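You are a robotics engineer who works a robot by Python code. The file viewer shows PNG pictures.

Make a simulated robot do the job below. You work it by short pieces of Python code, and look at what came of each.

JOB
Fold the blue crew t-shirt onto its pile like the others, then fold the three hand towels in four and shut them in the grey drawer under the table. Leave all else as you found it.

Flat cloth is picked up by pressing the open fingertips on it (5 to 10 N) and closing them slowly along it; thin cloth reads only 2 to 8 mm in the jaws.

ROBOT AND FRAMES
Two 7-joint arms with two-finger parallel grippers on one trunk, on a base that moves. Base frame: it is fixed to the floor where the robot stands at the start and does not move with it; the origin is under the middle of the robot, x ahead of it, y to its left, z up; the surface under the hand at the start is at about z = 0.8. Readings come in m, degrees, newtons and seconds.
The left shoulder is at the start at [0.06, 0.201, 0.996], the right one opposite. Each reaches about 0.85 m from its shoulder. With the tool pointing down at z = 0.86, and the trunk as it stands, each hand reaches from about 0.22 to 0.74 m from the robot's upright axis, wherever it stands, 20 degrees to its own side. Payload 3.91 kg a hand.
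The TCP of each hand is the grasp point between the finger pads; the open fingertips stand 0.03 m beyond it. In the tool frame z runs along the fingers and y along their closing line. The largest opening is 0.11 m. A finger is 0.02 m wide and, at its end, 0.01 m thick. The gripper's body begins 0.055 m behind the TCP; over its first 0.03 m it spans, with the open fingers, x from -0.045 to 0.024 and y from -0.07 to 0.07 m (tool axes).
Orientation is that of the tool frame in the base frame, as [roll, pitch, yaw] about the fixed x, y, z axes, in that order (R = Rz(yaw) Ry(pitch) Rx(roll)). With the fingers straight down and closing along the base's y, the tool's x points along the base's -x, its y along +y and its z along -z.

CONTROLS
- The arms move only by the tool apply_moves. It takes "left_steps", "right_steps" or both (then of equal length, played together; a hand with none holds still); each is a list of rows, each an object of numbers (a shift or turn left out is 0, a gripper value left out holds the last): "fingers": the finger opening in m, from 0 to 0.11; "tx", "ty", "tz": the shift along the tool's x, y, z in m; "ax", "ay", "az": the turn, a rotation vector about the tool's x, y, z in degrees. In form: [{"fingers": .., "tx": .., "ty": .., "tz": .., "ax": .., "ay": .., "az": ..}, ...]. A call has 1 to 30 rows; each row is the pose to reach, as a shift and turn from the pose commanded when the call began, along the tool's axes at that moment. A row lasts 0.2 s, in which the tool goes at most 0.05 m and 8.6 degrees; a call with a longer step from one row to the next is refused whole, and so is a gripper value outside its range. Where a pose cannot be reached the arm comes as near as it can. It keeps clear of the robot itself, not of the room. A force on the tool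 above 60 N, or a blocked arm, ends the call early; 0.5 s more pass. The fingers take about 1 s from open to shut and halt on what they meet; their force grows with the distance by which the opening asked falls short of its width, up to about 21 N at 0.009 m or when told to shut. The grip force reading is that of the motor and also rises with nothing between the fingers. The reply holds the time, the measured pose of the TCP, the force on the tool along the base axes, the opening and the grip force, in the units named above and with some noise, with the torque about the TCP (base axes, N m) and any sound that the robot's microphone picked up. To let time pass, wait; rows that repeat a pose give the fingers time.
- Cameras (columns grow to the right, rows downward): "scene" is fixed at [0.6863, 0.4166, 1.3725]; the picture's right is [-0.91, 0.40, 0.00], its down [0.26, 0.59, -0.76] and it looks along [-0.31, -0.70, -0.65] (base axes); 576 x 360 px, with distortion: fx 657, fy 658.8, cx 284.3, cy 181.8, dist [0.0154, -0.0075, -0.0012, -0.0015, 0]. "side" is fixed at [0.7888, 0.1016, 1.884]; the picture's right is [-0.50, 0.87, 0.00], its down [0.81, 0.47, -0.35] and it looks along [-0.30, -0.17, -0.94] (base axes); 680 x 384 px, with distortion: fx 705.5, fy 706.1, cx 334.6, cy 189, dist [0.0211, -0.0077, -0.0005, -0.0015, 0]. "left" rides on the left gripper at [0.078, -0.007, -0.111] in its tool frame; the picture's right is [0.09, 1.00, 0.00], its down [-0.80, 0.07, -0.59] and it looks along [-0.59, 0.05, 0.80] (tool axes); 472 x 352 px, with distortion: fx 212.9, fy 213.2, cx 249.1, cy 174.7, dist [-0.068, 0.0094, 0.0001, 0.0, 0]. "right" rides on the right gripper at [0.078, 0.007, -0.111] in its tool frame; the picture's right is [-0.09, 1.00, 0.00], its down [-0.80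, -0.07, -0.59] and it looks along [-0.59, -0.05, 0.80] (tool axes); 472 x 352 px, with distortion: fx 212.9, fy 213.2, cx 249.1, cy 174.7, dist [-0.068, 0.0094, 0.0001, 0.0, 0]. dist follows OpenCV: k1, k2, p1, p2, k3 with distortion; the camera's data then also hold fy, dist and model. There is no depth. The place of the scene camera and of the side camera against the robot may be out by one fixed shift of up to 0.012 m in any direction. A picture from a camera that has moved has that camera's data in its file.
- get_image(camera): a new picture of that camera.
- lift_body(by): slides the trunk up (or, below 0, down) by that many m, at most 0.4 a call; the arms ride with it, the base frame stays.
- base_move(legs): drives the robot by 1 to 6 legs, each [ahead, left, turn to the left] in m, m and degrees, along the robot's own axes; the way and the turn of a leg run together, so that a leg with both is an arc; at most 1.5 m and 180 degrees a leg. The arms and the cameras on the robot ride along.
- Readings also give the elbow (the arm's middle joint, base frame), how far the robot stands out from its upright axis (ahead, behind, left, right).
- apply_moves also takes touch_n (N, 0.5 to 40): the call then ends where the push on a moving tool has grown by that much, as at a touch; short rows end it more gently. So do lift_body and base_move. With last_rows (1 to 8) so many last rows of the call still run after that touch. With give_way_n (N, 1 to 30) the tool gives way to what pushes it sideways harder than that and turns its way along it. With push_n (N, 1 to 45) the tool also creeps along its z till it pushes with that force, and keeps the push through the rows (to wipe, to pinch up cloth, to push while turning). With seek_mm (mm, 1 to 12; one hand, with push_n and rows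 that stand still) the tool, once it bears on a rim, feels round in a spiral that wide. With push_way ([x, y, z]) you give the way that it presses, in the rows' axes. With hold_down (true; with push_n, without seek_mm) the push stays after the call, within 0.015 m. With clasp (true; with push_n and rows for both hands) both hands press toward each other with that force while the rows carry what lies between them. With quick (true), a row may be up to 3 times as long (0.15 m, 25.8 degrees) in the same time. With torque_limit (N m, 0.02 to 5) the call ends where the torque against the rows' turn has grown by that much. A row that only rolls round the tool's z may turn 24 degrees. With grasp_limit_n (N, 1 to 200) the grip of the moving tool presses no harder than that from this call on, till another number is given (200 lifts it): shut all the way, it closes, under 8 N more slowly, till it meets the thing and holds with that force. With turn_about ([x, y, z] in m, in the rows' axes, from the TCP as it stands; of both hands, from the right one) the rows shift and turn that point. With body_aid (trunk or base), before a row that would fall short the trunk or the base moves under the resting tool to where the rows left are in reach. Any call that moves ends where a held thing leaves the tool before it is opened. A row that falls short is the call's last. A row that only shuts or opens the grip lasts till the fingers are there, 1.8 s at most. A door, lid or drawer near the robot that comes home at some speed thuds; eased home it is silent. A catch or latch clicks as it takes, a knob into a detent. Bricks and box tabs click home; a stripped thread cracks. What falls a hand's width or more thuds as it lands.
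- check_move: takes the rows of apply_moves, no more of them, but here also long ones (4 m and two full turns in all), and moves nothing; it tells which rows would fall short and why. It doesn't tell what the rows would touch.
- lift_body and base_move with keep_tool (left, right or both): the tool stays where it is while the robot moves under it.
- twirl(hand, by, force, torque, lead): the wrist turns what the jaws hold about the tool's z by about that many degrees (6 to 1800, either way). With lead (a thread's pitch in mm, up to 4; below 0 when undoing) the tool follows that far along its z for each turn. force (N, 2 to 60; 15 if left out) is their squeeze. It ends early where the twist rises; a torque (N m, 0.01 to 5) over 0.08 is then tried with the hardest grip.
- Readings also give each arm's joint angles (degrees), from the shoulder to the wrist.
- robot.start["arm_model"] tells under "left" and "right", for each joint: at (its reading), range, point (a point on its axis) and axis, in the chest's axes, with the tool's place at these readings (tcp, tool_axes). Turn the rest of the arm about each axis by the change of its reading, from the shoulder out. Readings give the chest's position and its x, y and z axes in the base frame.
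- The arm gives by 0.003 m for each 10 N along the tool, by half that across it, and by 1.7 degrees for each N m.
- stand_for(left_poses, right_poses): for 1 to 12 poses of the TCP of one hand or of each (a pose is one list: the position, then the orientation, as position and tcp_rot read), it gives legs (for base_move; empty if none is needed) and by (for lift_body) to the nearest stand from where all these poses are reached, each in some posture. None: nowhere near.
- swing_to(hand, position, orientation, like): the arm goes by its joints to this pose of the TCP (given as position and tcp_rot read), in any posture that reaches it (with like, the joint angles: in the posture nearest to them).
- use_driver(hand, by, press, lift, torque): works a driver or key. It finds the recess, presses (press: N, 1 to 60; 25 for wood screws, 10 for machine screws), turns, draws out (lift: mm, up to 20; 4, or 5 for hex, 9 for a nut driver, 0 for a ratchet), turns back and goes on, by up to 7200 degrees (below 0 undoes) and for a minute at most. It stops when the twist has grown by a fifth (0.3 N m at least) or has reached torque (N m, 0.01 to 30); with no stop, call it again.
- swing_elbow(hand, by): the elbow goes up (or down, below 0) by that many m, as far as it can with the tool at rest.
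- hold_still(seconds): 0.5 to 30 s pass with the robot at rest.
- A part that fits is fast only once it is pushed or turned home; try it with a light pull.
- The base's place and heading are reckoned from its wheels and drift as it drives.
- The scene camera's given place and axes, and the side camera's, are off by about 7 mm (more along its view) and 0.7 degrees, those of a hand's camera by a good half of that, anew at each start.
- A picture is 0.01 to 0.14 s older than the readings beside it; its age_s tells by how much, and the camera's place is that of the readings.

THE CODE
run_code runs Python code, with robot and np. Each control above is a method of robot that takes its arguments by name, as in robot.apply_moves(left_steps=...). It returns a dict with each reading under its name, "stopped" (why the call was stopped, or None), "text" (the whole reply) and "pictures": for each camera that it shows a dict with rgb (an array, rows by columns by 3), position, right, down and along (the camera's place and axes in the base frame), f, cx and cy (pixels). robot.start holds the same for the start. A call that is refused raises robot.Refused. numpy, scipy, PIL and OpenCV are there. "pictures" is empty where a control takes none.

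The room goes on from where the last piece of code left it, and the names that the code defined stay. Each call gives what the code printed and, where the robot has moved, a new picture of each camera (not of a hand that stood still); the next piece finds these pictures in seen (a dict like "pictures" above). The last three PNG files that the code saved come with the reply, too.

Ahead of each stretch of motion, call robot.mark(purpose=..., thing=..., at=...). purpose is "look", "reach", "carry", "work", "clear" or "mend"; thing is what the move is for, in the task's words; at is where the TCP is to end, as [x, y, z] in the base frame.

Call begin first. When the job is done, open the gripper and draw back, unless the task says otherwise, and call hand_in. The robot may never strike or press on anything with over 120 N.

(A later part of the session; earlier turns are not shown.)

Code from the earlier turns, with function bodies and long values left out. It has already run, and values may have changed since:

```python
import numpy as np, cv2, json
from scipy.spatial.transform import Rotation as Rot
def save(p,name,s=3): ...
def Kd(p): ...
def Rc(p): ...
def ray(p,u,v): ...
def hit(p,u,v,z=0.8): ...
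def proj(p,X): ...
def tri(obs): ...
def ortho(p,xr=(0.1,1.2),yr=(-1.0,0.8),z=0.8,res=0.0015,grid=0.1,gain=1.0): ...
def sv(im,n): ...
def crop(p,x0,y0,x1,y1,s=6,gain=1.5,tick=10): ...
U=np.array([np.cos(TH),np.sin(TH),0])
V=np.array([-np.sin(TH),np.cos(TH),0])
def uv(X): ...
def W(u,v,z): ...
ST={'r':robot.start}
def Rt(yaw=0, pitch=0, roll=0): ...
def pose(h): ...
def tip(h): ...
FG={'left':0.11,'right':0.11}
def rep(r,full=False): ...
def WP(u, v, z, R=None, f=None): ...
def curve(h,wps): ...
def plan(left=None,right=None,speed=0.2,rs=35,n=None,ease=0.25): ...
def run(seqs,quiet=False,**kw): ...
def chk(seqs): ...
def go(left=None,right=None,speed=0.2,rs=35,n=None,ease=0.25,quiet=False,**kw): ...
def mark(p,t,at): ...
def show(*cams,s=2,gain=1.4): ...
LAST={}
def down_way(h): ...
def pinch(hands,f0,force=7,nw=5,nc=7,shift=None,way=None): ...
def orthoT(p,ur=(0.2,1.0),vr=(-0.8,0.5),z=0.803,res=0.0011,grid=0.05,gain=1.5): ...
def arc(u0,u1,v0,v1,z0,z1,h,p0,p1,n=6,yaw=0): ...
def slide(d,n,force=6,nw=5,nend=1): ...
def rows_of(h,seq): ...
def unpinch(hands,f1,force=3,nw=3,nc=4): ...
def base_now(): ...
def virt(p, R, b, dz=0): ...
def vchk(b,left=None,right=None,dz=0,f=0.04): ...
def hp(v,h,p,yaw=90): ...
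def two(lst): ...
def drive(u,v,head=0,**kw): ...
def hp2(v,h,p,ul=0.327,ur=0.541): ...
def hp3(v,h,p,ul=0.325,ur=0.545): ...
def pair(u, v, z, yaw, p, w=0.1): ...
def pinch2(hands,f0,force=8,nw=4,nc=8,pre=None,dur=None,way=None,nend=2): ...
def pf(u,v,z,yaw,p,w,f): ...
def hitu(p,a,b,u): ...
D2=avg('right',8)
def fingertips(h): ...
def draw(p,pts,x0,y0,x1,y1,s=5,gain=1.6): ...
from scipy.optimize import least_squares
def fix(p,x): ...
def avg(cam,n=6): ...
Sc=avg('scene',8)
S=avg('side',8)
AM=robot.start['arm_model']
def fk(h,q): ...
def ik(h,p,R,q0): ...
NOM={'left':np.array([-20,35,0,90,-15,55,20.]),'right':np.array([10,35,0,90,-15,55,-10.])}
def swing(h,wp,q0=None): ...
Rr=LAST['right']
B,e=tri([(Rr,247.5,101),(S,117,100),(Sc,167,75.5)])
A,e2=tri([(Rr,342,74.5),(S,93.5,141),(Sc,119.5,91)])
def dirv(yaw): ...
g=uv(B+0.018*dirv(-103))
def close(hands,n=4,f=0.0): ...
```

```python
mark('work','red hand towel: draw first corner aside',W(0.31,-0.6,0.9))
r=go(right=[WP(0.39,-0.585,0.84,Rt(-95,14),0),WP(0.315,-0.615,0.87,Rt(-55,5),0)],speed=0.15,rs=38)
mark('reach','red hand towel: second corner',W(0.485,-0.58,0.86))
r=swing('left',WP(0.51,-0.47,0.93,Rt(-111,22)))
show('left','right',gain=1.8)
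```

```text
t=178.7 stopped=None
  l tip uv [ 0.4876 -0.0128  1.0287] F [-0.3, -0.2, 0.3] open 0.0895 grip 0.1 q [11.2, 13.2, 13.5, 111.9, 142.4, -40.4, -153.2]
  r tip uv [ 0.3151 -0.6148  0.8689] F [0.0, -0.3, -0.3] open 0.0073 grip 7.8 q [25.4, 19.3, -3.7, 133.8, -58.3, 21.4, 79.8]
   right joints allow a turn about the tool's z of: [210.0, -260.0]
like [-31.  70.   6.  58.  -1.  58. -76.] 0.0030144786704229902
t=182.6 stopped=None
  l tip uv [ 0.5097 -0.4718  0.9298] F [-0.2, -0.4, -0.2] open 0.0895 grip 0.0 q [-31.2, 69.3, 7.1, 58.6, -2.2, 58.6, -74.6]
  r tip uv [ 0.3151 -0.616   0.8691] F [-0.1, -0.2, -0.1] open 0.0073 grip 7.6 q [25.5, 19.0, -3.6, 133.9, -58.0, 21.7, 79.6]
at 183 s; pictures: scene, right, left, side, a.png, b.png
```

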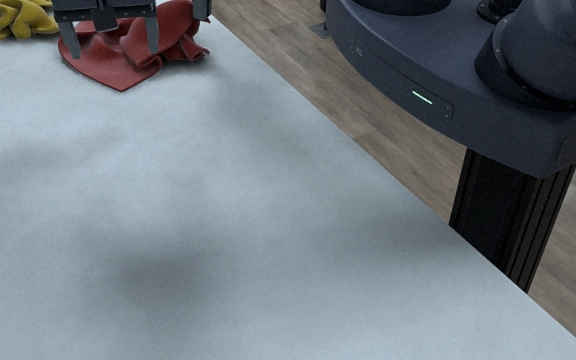

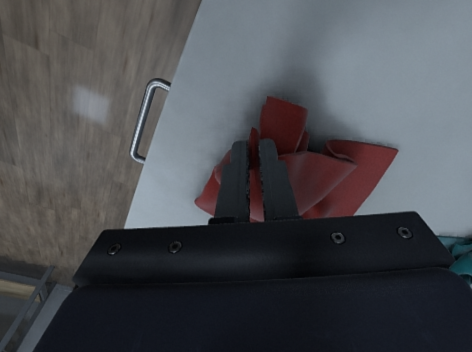

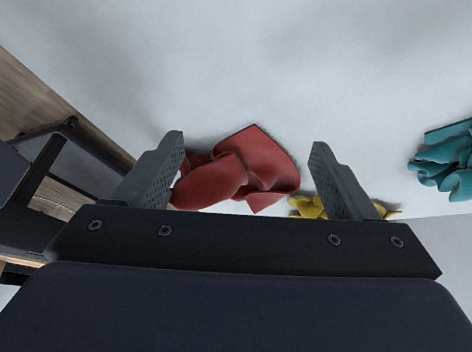

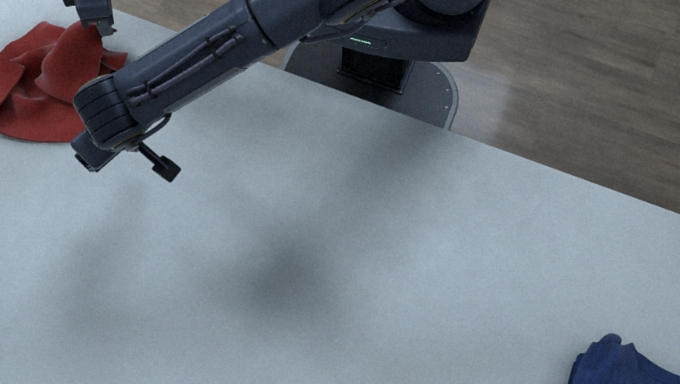

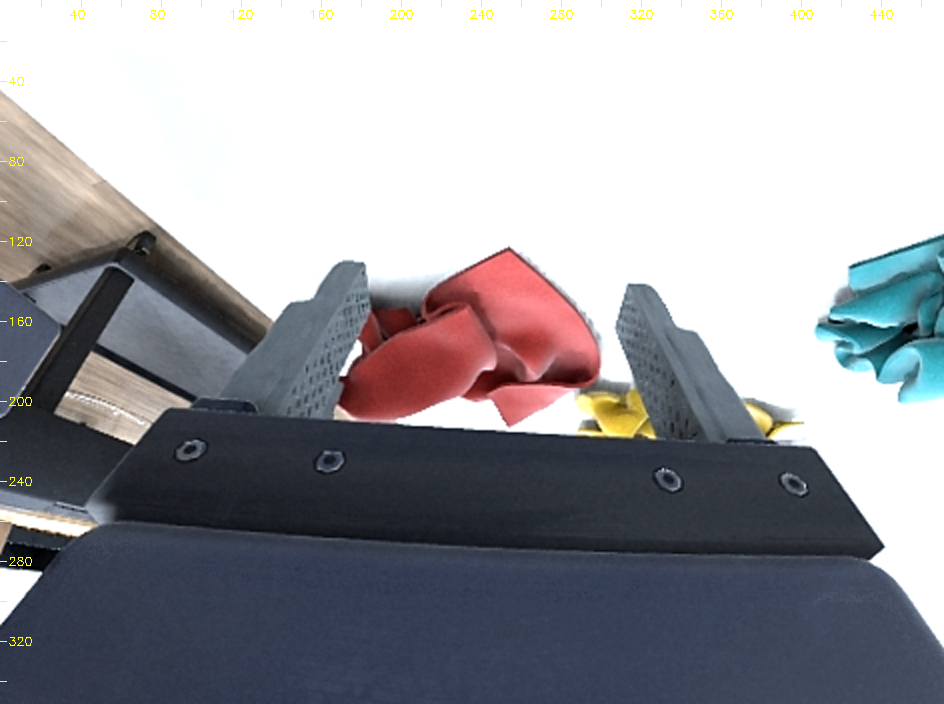

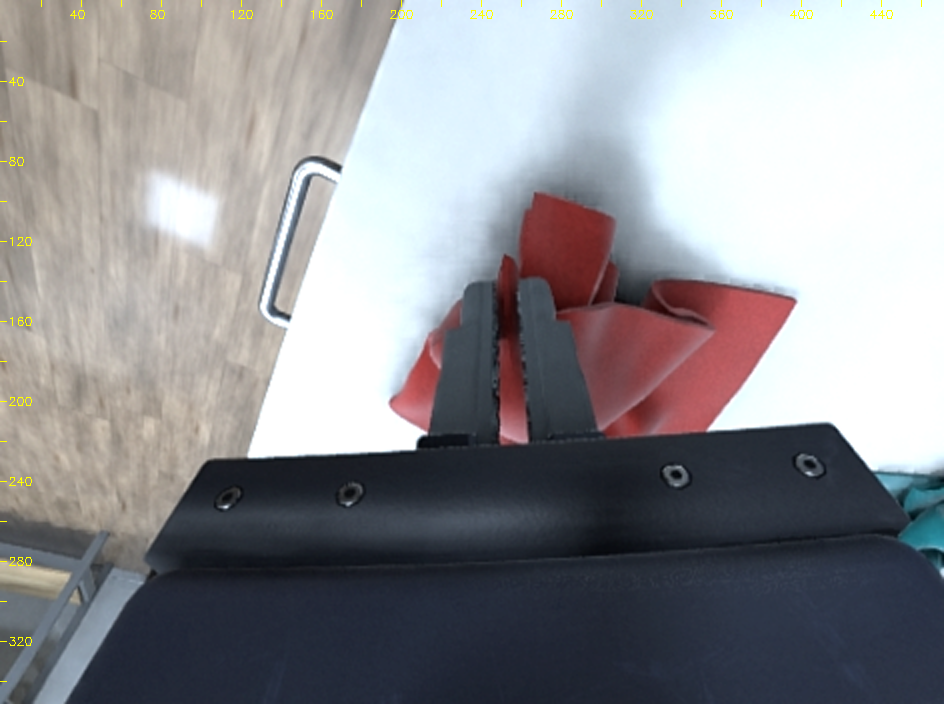

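```python
L=LAST['left'];D3=LAST['right']
A=hit(L,254,123.5,0.805);print(uv(A))
print('handle',uv(tri([(D3,152,83),(D2,471,4)])[0]),uv(tri([(D3,131.5,153),(D2,344,70)])[0]))
g=uv(A+0.024*dirv(-111))
mark('reach','red hand towel: second corner',W(g[0],g[1],0.835))
s=plan(left=[WP(g[0]+0.008,g[1]+0.03,0.85,Rt(-111,24),0.046),WP(g[0],g[1],0.812,Rt(-111,24),0.044)],speed=0.15);c=chk(s)
def pinch3(hands,f0,force=6,nw=4,nc=5,dur=None,pre=None):
    # a slight drift in every row keeps the closing continuous
    dur=dur or {}
    for h in hands:
        if h not in dur: dur[h]=0.0012*pose(h)[1][:,0]*np.array([1,1,0])
    return pinch2(hands,f0,force,nw,nc,pre=pre,dur=dur,nend=1)
if 'short' not in c['text']:
    r=run(s,quiet=True);r=pinch3(['left'],0.044);show('left',s=3,gain=1.6)
```

```text
[ 0.4851 -0.5674  0.805 ]
handle [ 0.2066 -0.6764  0.7202] [ 0.2055 -0.8055  0.7218]
7 rows: every row is in reach
t=188.1 stopped=None
  l tip uv [ 0.4772 -0.5878  0.8045] F [-2.3, -0.3, 6.0] open 0.005 grip 13.4 q [-38.0, 94.4, 9.0, 36.7, -1.8, 54.0, -71.3]
  r tip uv [ 0.315  -0.616   0.8692] F [0.0, -0.3, -0.2] open 0.0073 grip 7.7 q [25.4, 19.1, -3.5, 133.8, -58.0, 21.7, 79.7]
   left joints allow a turn about the tool's z of: [110.0, -260.0]
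at 188 s; pictures: scene, left, side, a.png
```

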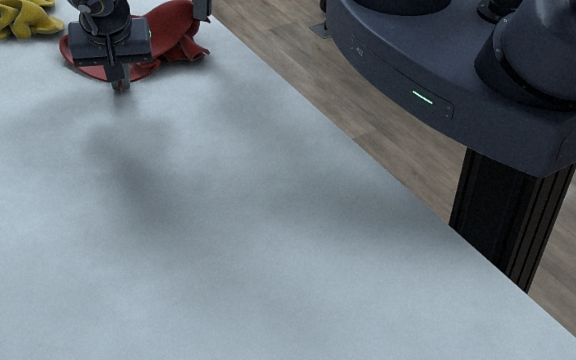

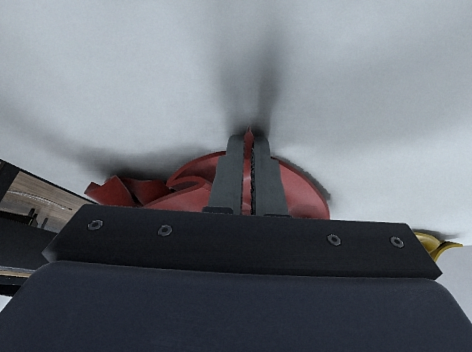

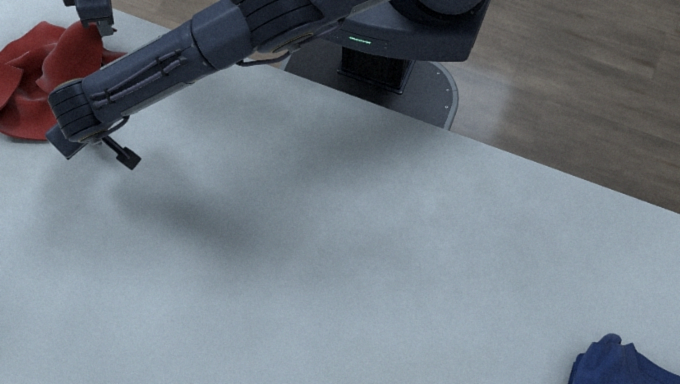

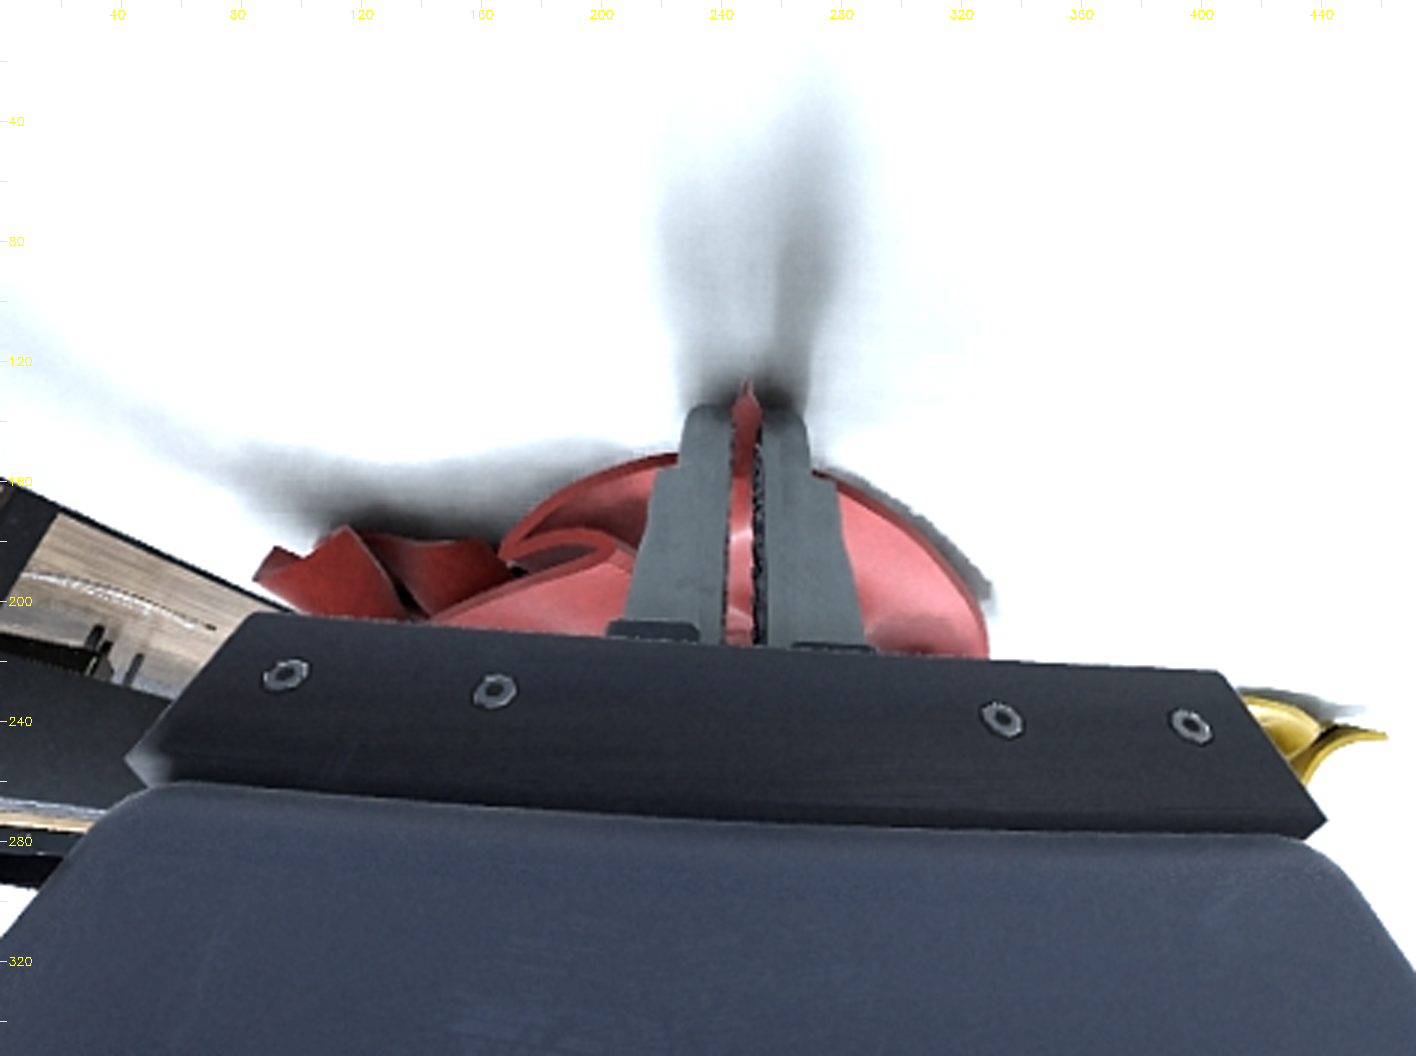

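```python
mark('work','red hand towel: lift and spread',W(0.45,-0.39,1.2))
FG['left']=FG['right']=1e-4
lw=[WP(0.485,-0.55,0.87,Rt(-104,22),0),WP(0.50,-0.40,1.0,Rt(-78,20)),WP(0.47,-0.24,1.12,Rt(-52,20)),WP(0.45,-0.15,1.17,Rt(-40,20))]
rw=[WP(0.32,-0.62,0.90,Rt(-46,6),0),WP(0.36,-0.57,1.01,Rt(-12,12)),WP(0.42,-0.47,1.12,Rt(22,18)),WP(0.45,-0.39,1.17,Rt(40,20))]
s=plan(left=lw,right=rw,speed=0.2,rs=38);c=chk(s)
print(max(np.linalg.norm((a[0]+.03*a[1][:,2])-(b[0]+.03*b[1][:,2])) for a,b in zip(s['left'],s['right'])))
if 'short' not in c['text']:
    r=run(s);show('left','right','side',gain=1.6)
```

```text
17 rows: every row is in reach
0.23999999999999996
t=192.6 stopped=None
  l tip uv [ 0.447  -0.151   1.1687] F [-0.3, -0.3, 0.1] open 0.004 grip 21.2 q [-41.0, 6.0, -20.1, 99.5, -10.7, 63.3, -18.2]
  r tip uv [ 0.4506 -0.3904  1.1706] F [-0.3, -0.2, -0.8] open 0.0065 grip 7.1 q [4.9, 6.0, 28.7, 99.1, -16.4, 64.9, -12.8]
   left joints allow a turn about the tool's z of: [150.0, -190.0] | right joints allow a turn about the tool's z of: [180.0, -160.0]
at 198 s; pictures: scene, right, left, side, a.png, b.png, c.png
```

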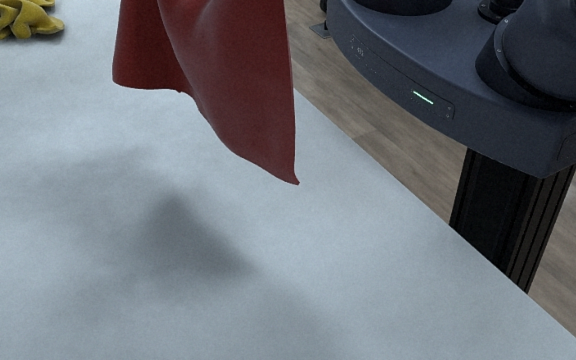

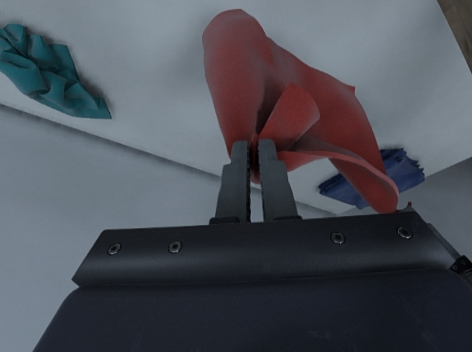

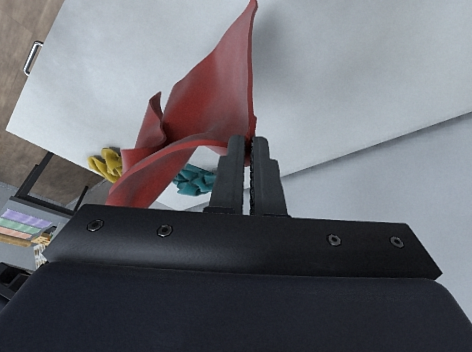

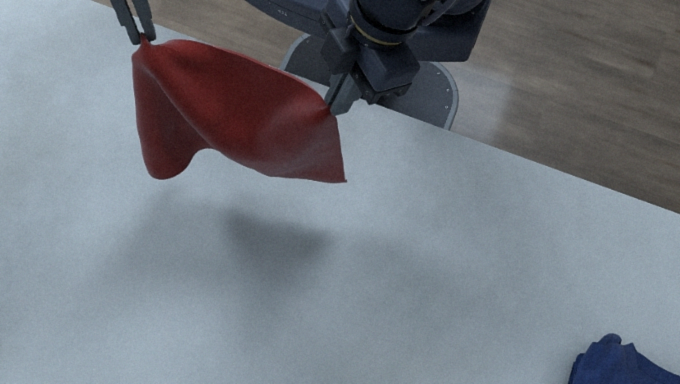

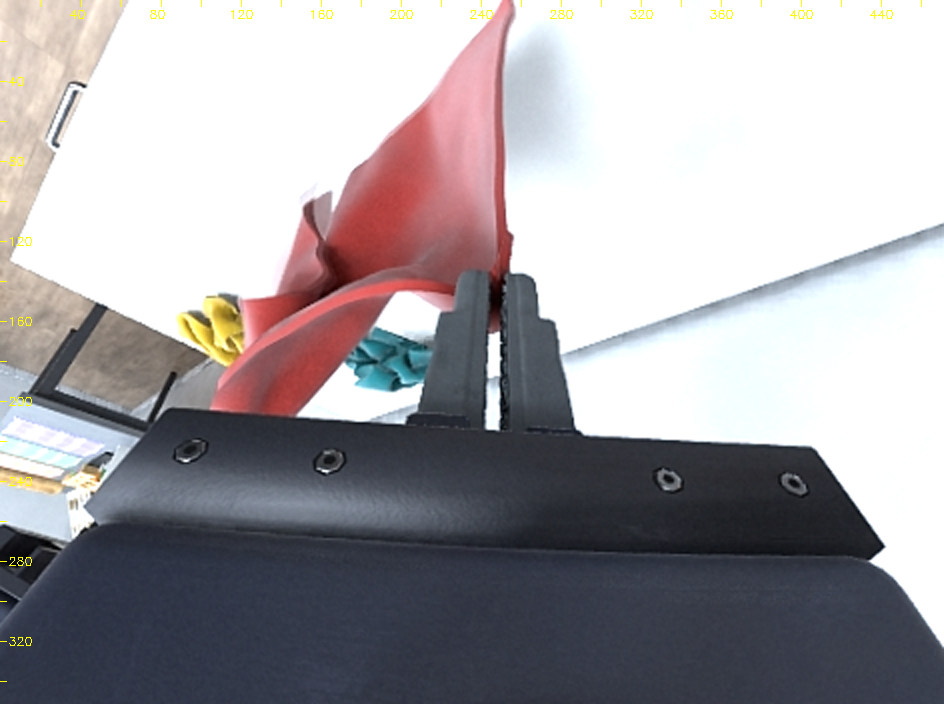

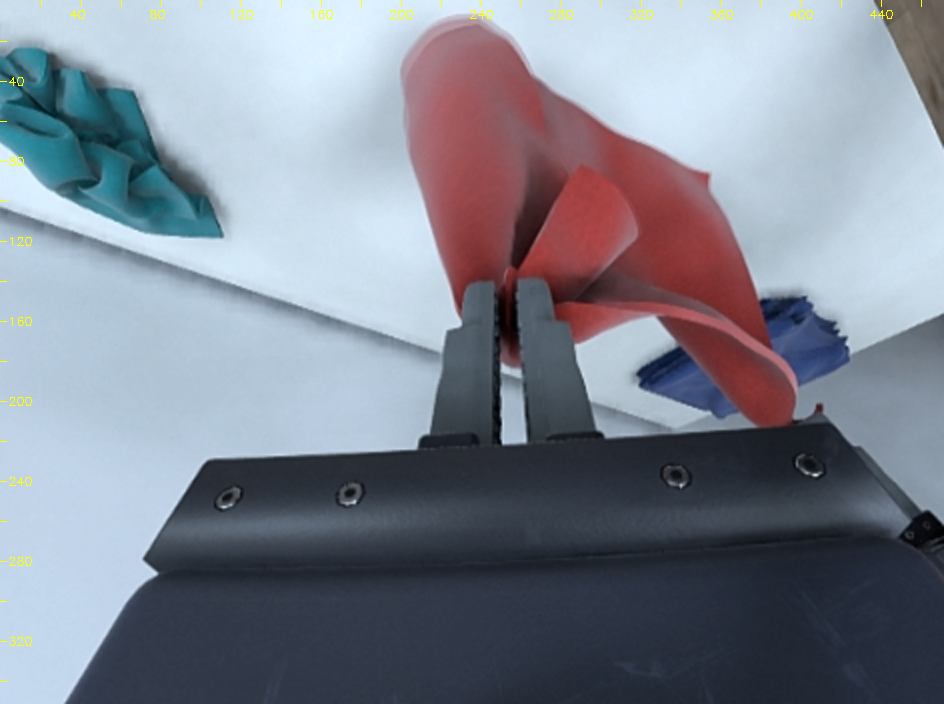

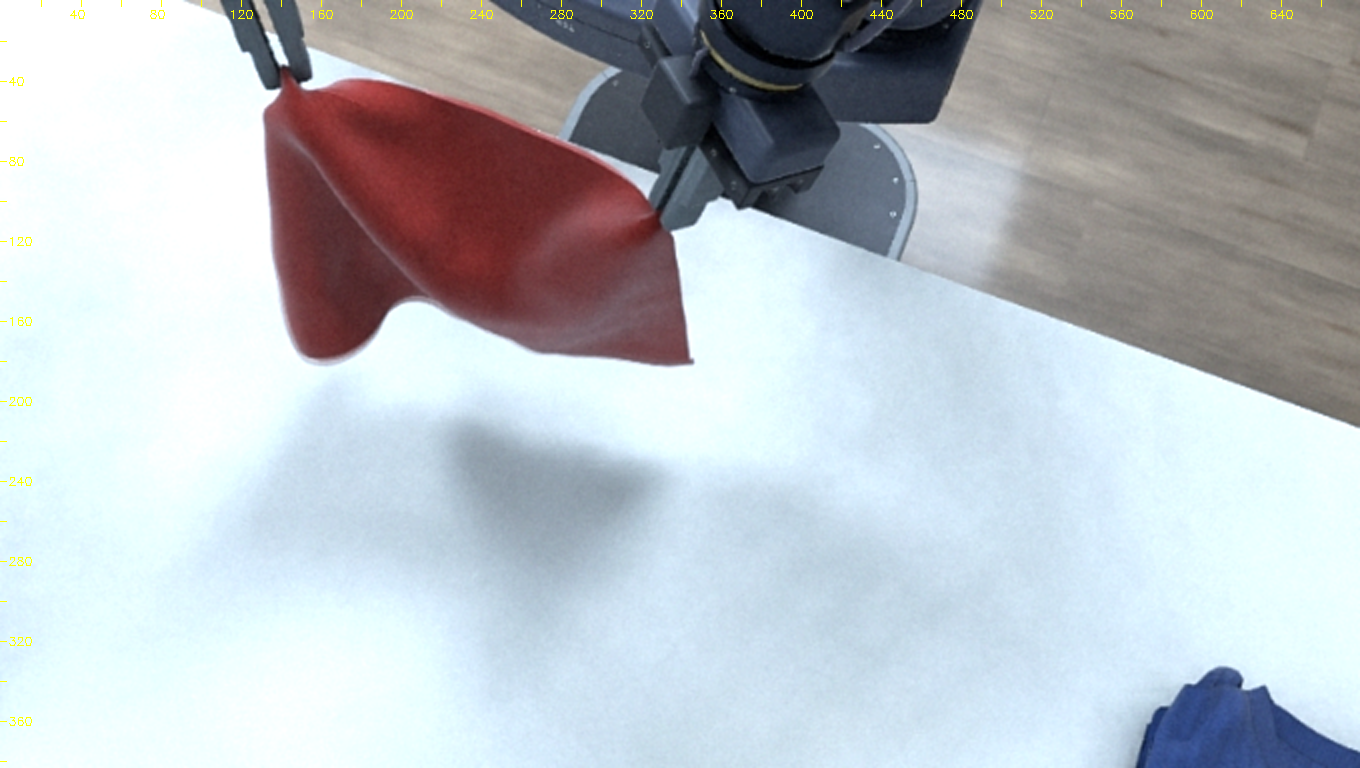

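```python
def Rv(th): return Rot.from_rotvec(-V*np.radians(th)).as_matrix()
G={'left':Rt(-45,20),'right':Rt(45,15)}
def tw(u,v,z,th,w,dz=0,du=0): return (W(u+du,v+w,z+dz),Rv(th)@G['left'],None),(W(u-du,v-w,z-dz),Rv(th)@G['right'],None)
s=plan(**two([tw(0.47,-0.27,1.16,50,0.135)]),speed=0.1,rs=35);c=chk(s)
if 'short' not in c['text']:
    r=run(s);show('left','right','side',gain=1.6)
```

```text
9 rows: every row is in reach
t=202.2 stopped=None
  l tip uv [ 0.4699 -0.1344  1.1603] F [-0.6, -0.8, -0.3] open 0.0035 grip 21.8 q [-34.5, -7.7, -14.9, 136.4, -127.4, 16.6, 74.9]
  r tip uv [ 0.4696 -0.4041  1.1604] F [-1.0, 0.1, -0.9] open 0.0063 grip 5.4 q [66.5, -34.4, 66.8, 134.4, -77.9, -19.1, 41.6]
   left joints allow a turn about the tool's z of: [280.0, -130.0] | right joints allow a turn about the tool's z of: [290.0, -40.0]
at 205 s; pictures: scene, right, left, side, a.png, b.png, c.png
```

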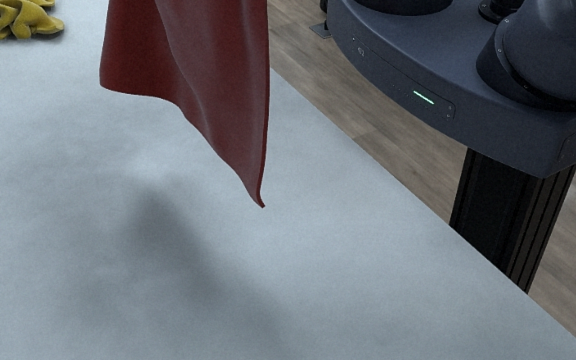

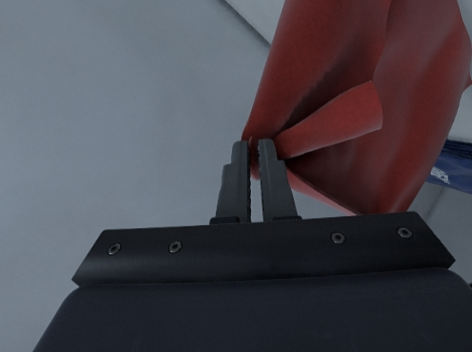

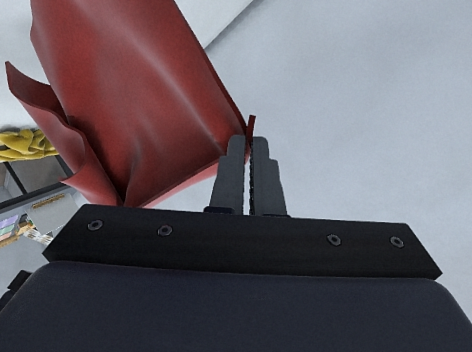

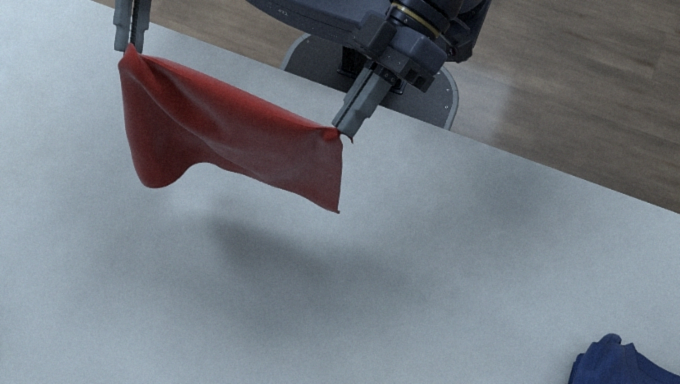

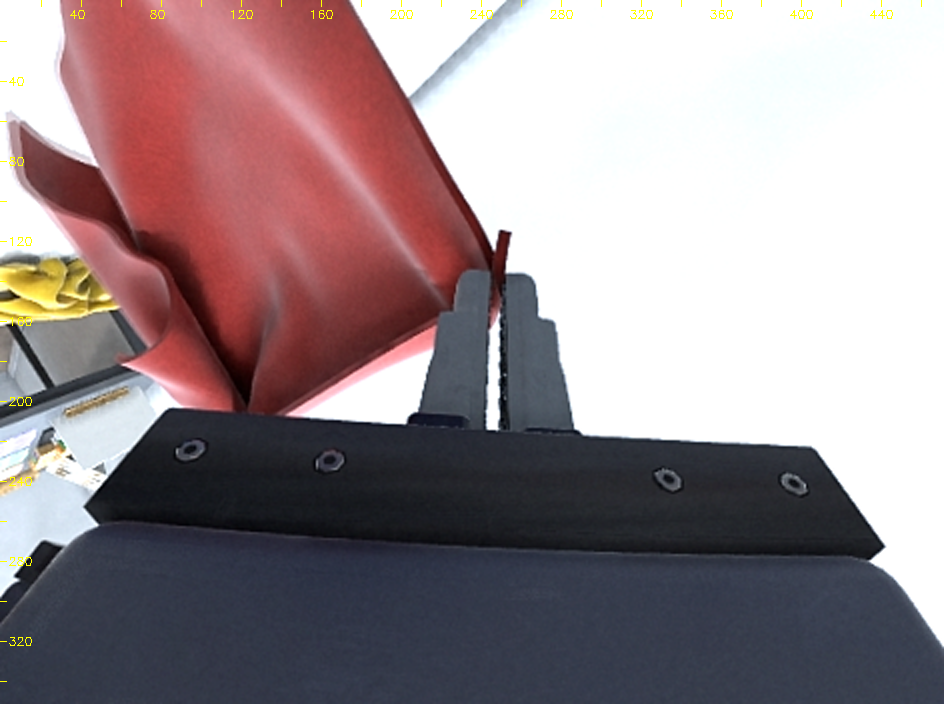

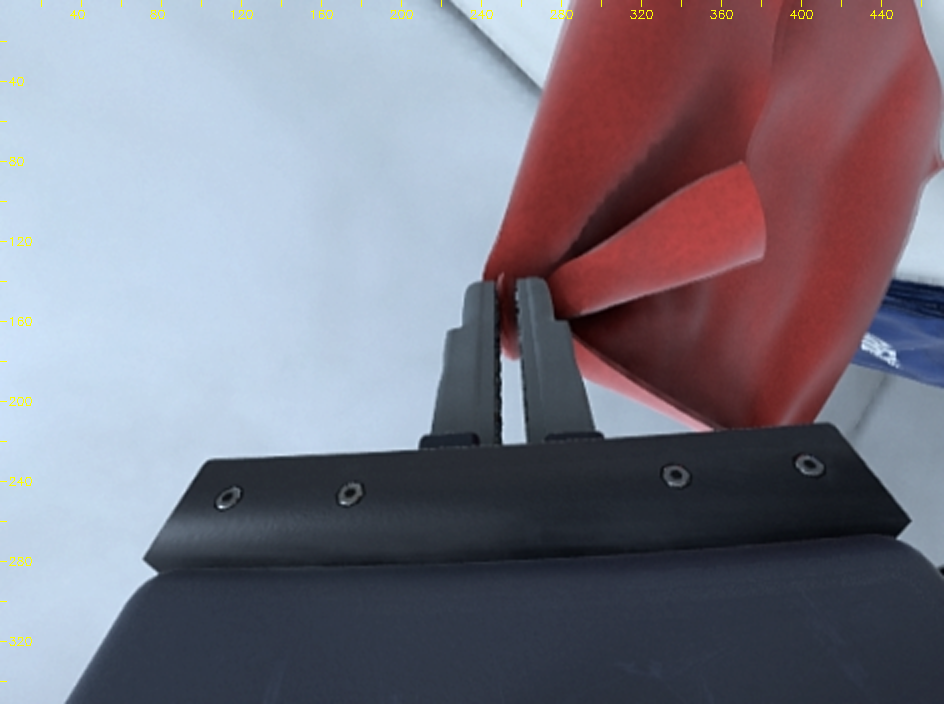

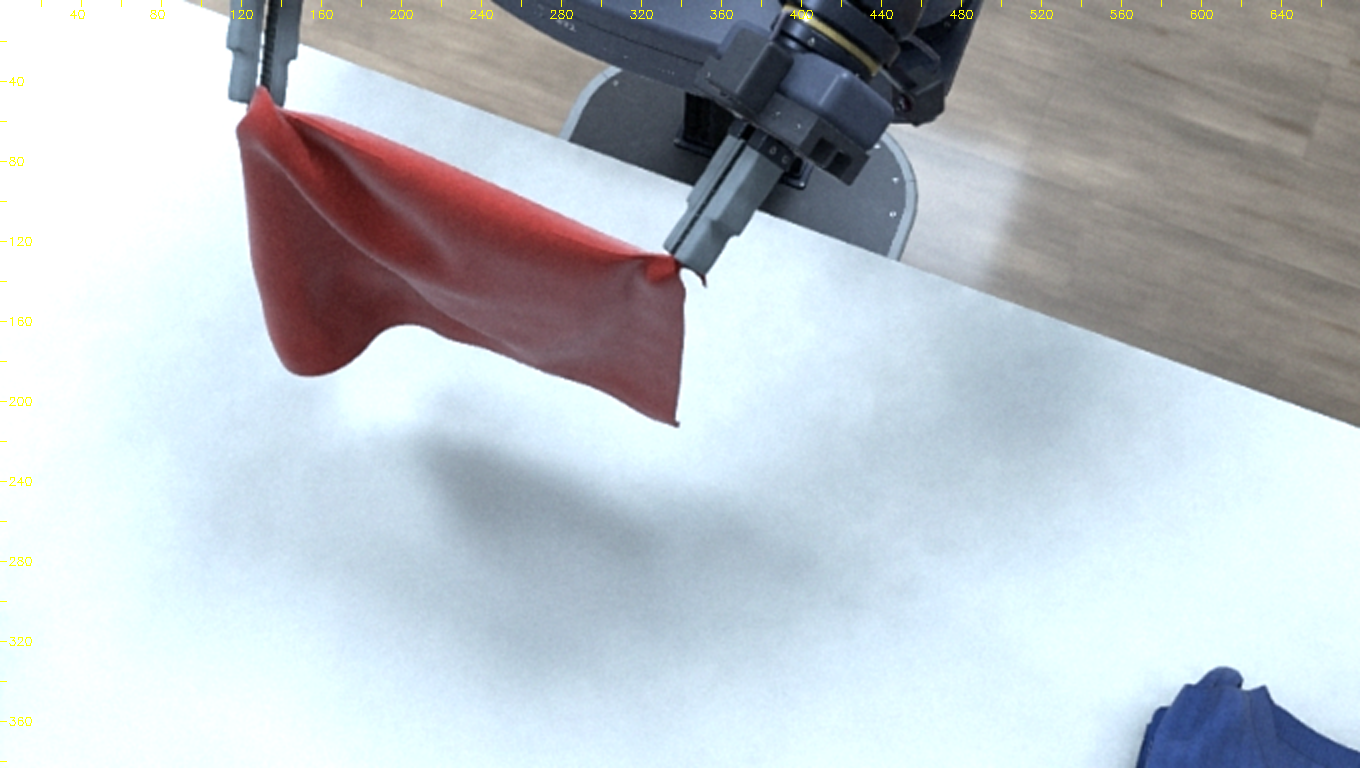

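```python
L=avg('left',1);Rr=avg('right',1);S=avg('side',3)
sv(crop(Rr,210,20,430,230,6,2.2),'a.png');sv(crop(L,0,0,200,220,6,1.8),'b.png');sv(crop(S,100,20,220,200,6,2.2),'c.png')
```

```text
at 205 s; pictures: a.png, b.png, c.png
```

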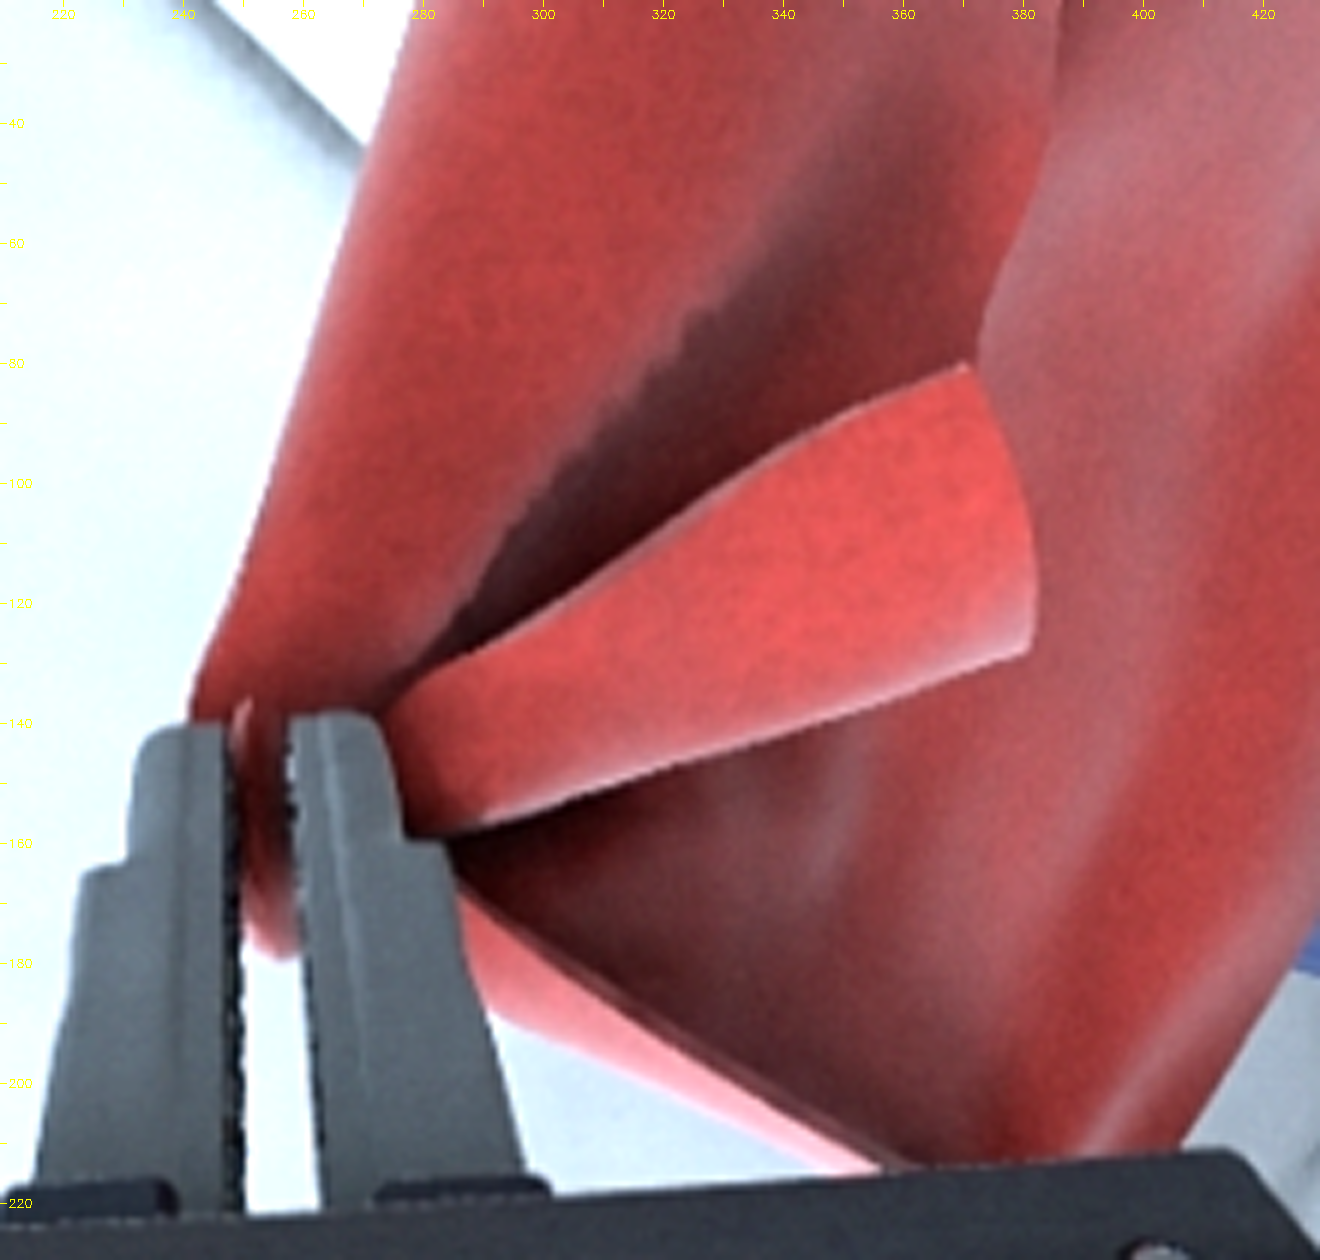

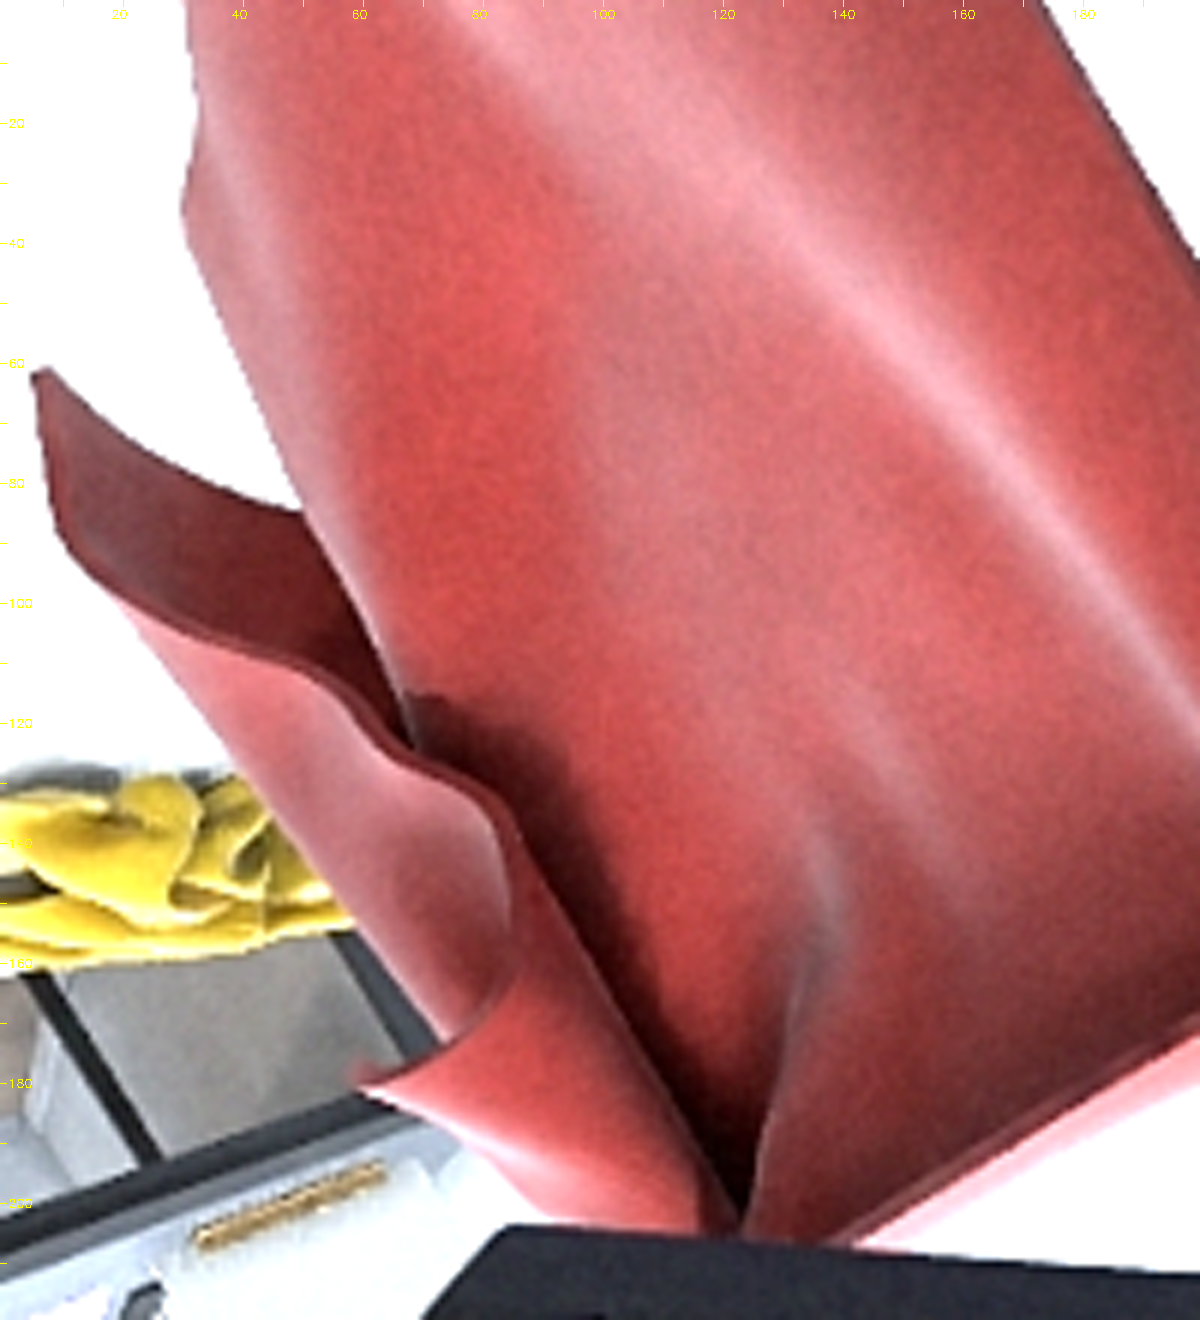

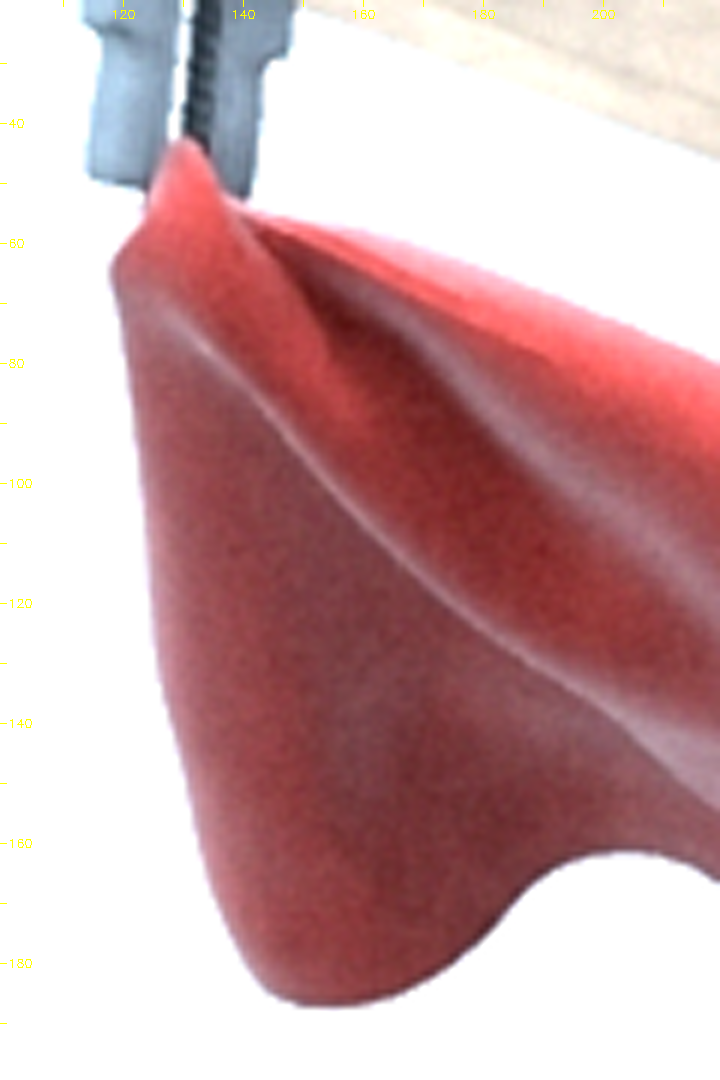

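```python
Sc=avg('scene',2)
C,e=tri([(S,339.5,212),(Sc,263,207)]);print('low left corner',uv(C),e,np.linalg.norm(C-tip('left')))
mark('mend','red hand towel: lay flat to free the caught fold',W(0.36,-0.405,0.84))
s=plan(**two([tw(0.60,-0.27,1.14,50,0.135),tw(0.655,-0.27,1.11,50,0.135),tw(0.60,-0.27,1.03,48,0.135),tw(0.48,-0.27,0.92,30,0.135),tw(0.41,-0.27,0.85,12,0.135),tw(0.36,-0.27,0.818,0,0.135)]),speed=0.17,rs=35);c=chk(s)
if 'short' not in c['text']:
    r=run(s);show('left','right','side',gain=1.6)
```

```text
low left corner [ 0.4801 -0.1308  0.901 ] [0.00032651096818046523, 0.0003265109681803894] 0.2595259449750243
21 rows: every row is in reach
t=209.3 stopped=None
  l tip uv [ 0.3602 -0.1336  0.818 ] F [0.2, -0.3, 0.3] open 0.0032 grip 21.4 q [21.8, 45.7, 20.5, 137.4, -131.1, 24.1, 74.8]
  r tip uv [ 0.3602 -0.4061  0.8181] F [0.0, 0.2, 0.2] open 0.0045 grip 20.9 q [129.0, -68.5, 121.3, 135.7, -70.1, -42.8, 43.8]
   left joints allow a turn about the tool's z of: [280.0, -160.0] | right joints allow a turn about the tool's z of: [120.0, -220.0]
at 209 s; pictures: scene, right, left, side, a.png, b.png, c.png
```

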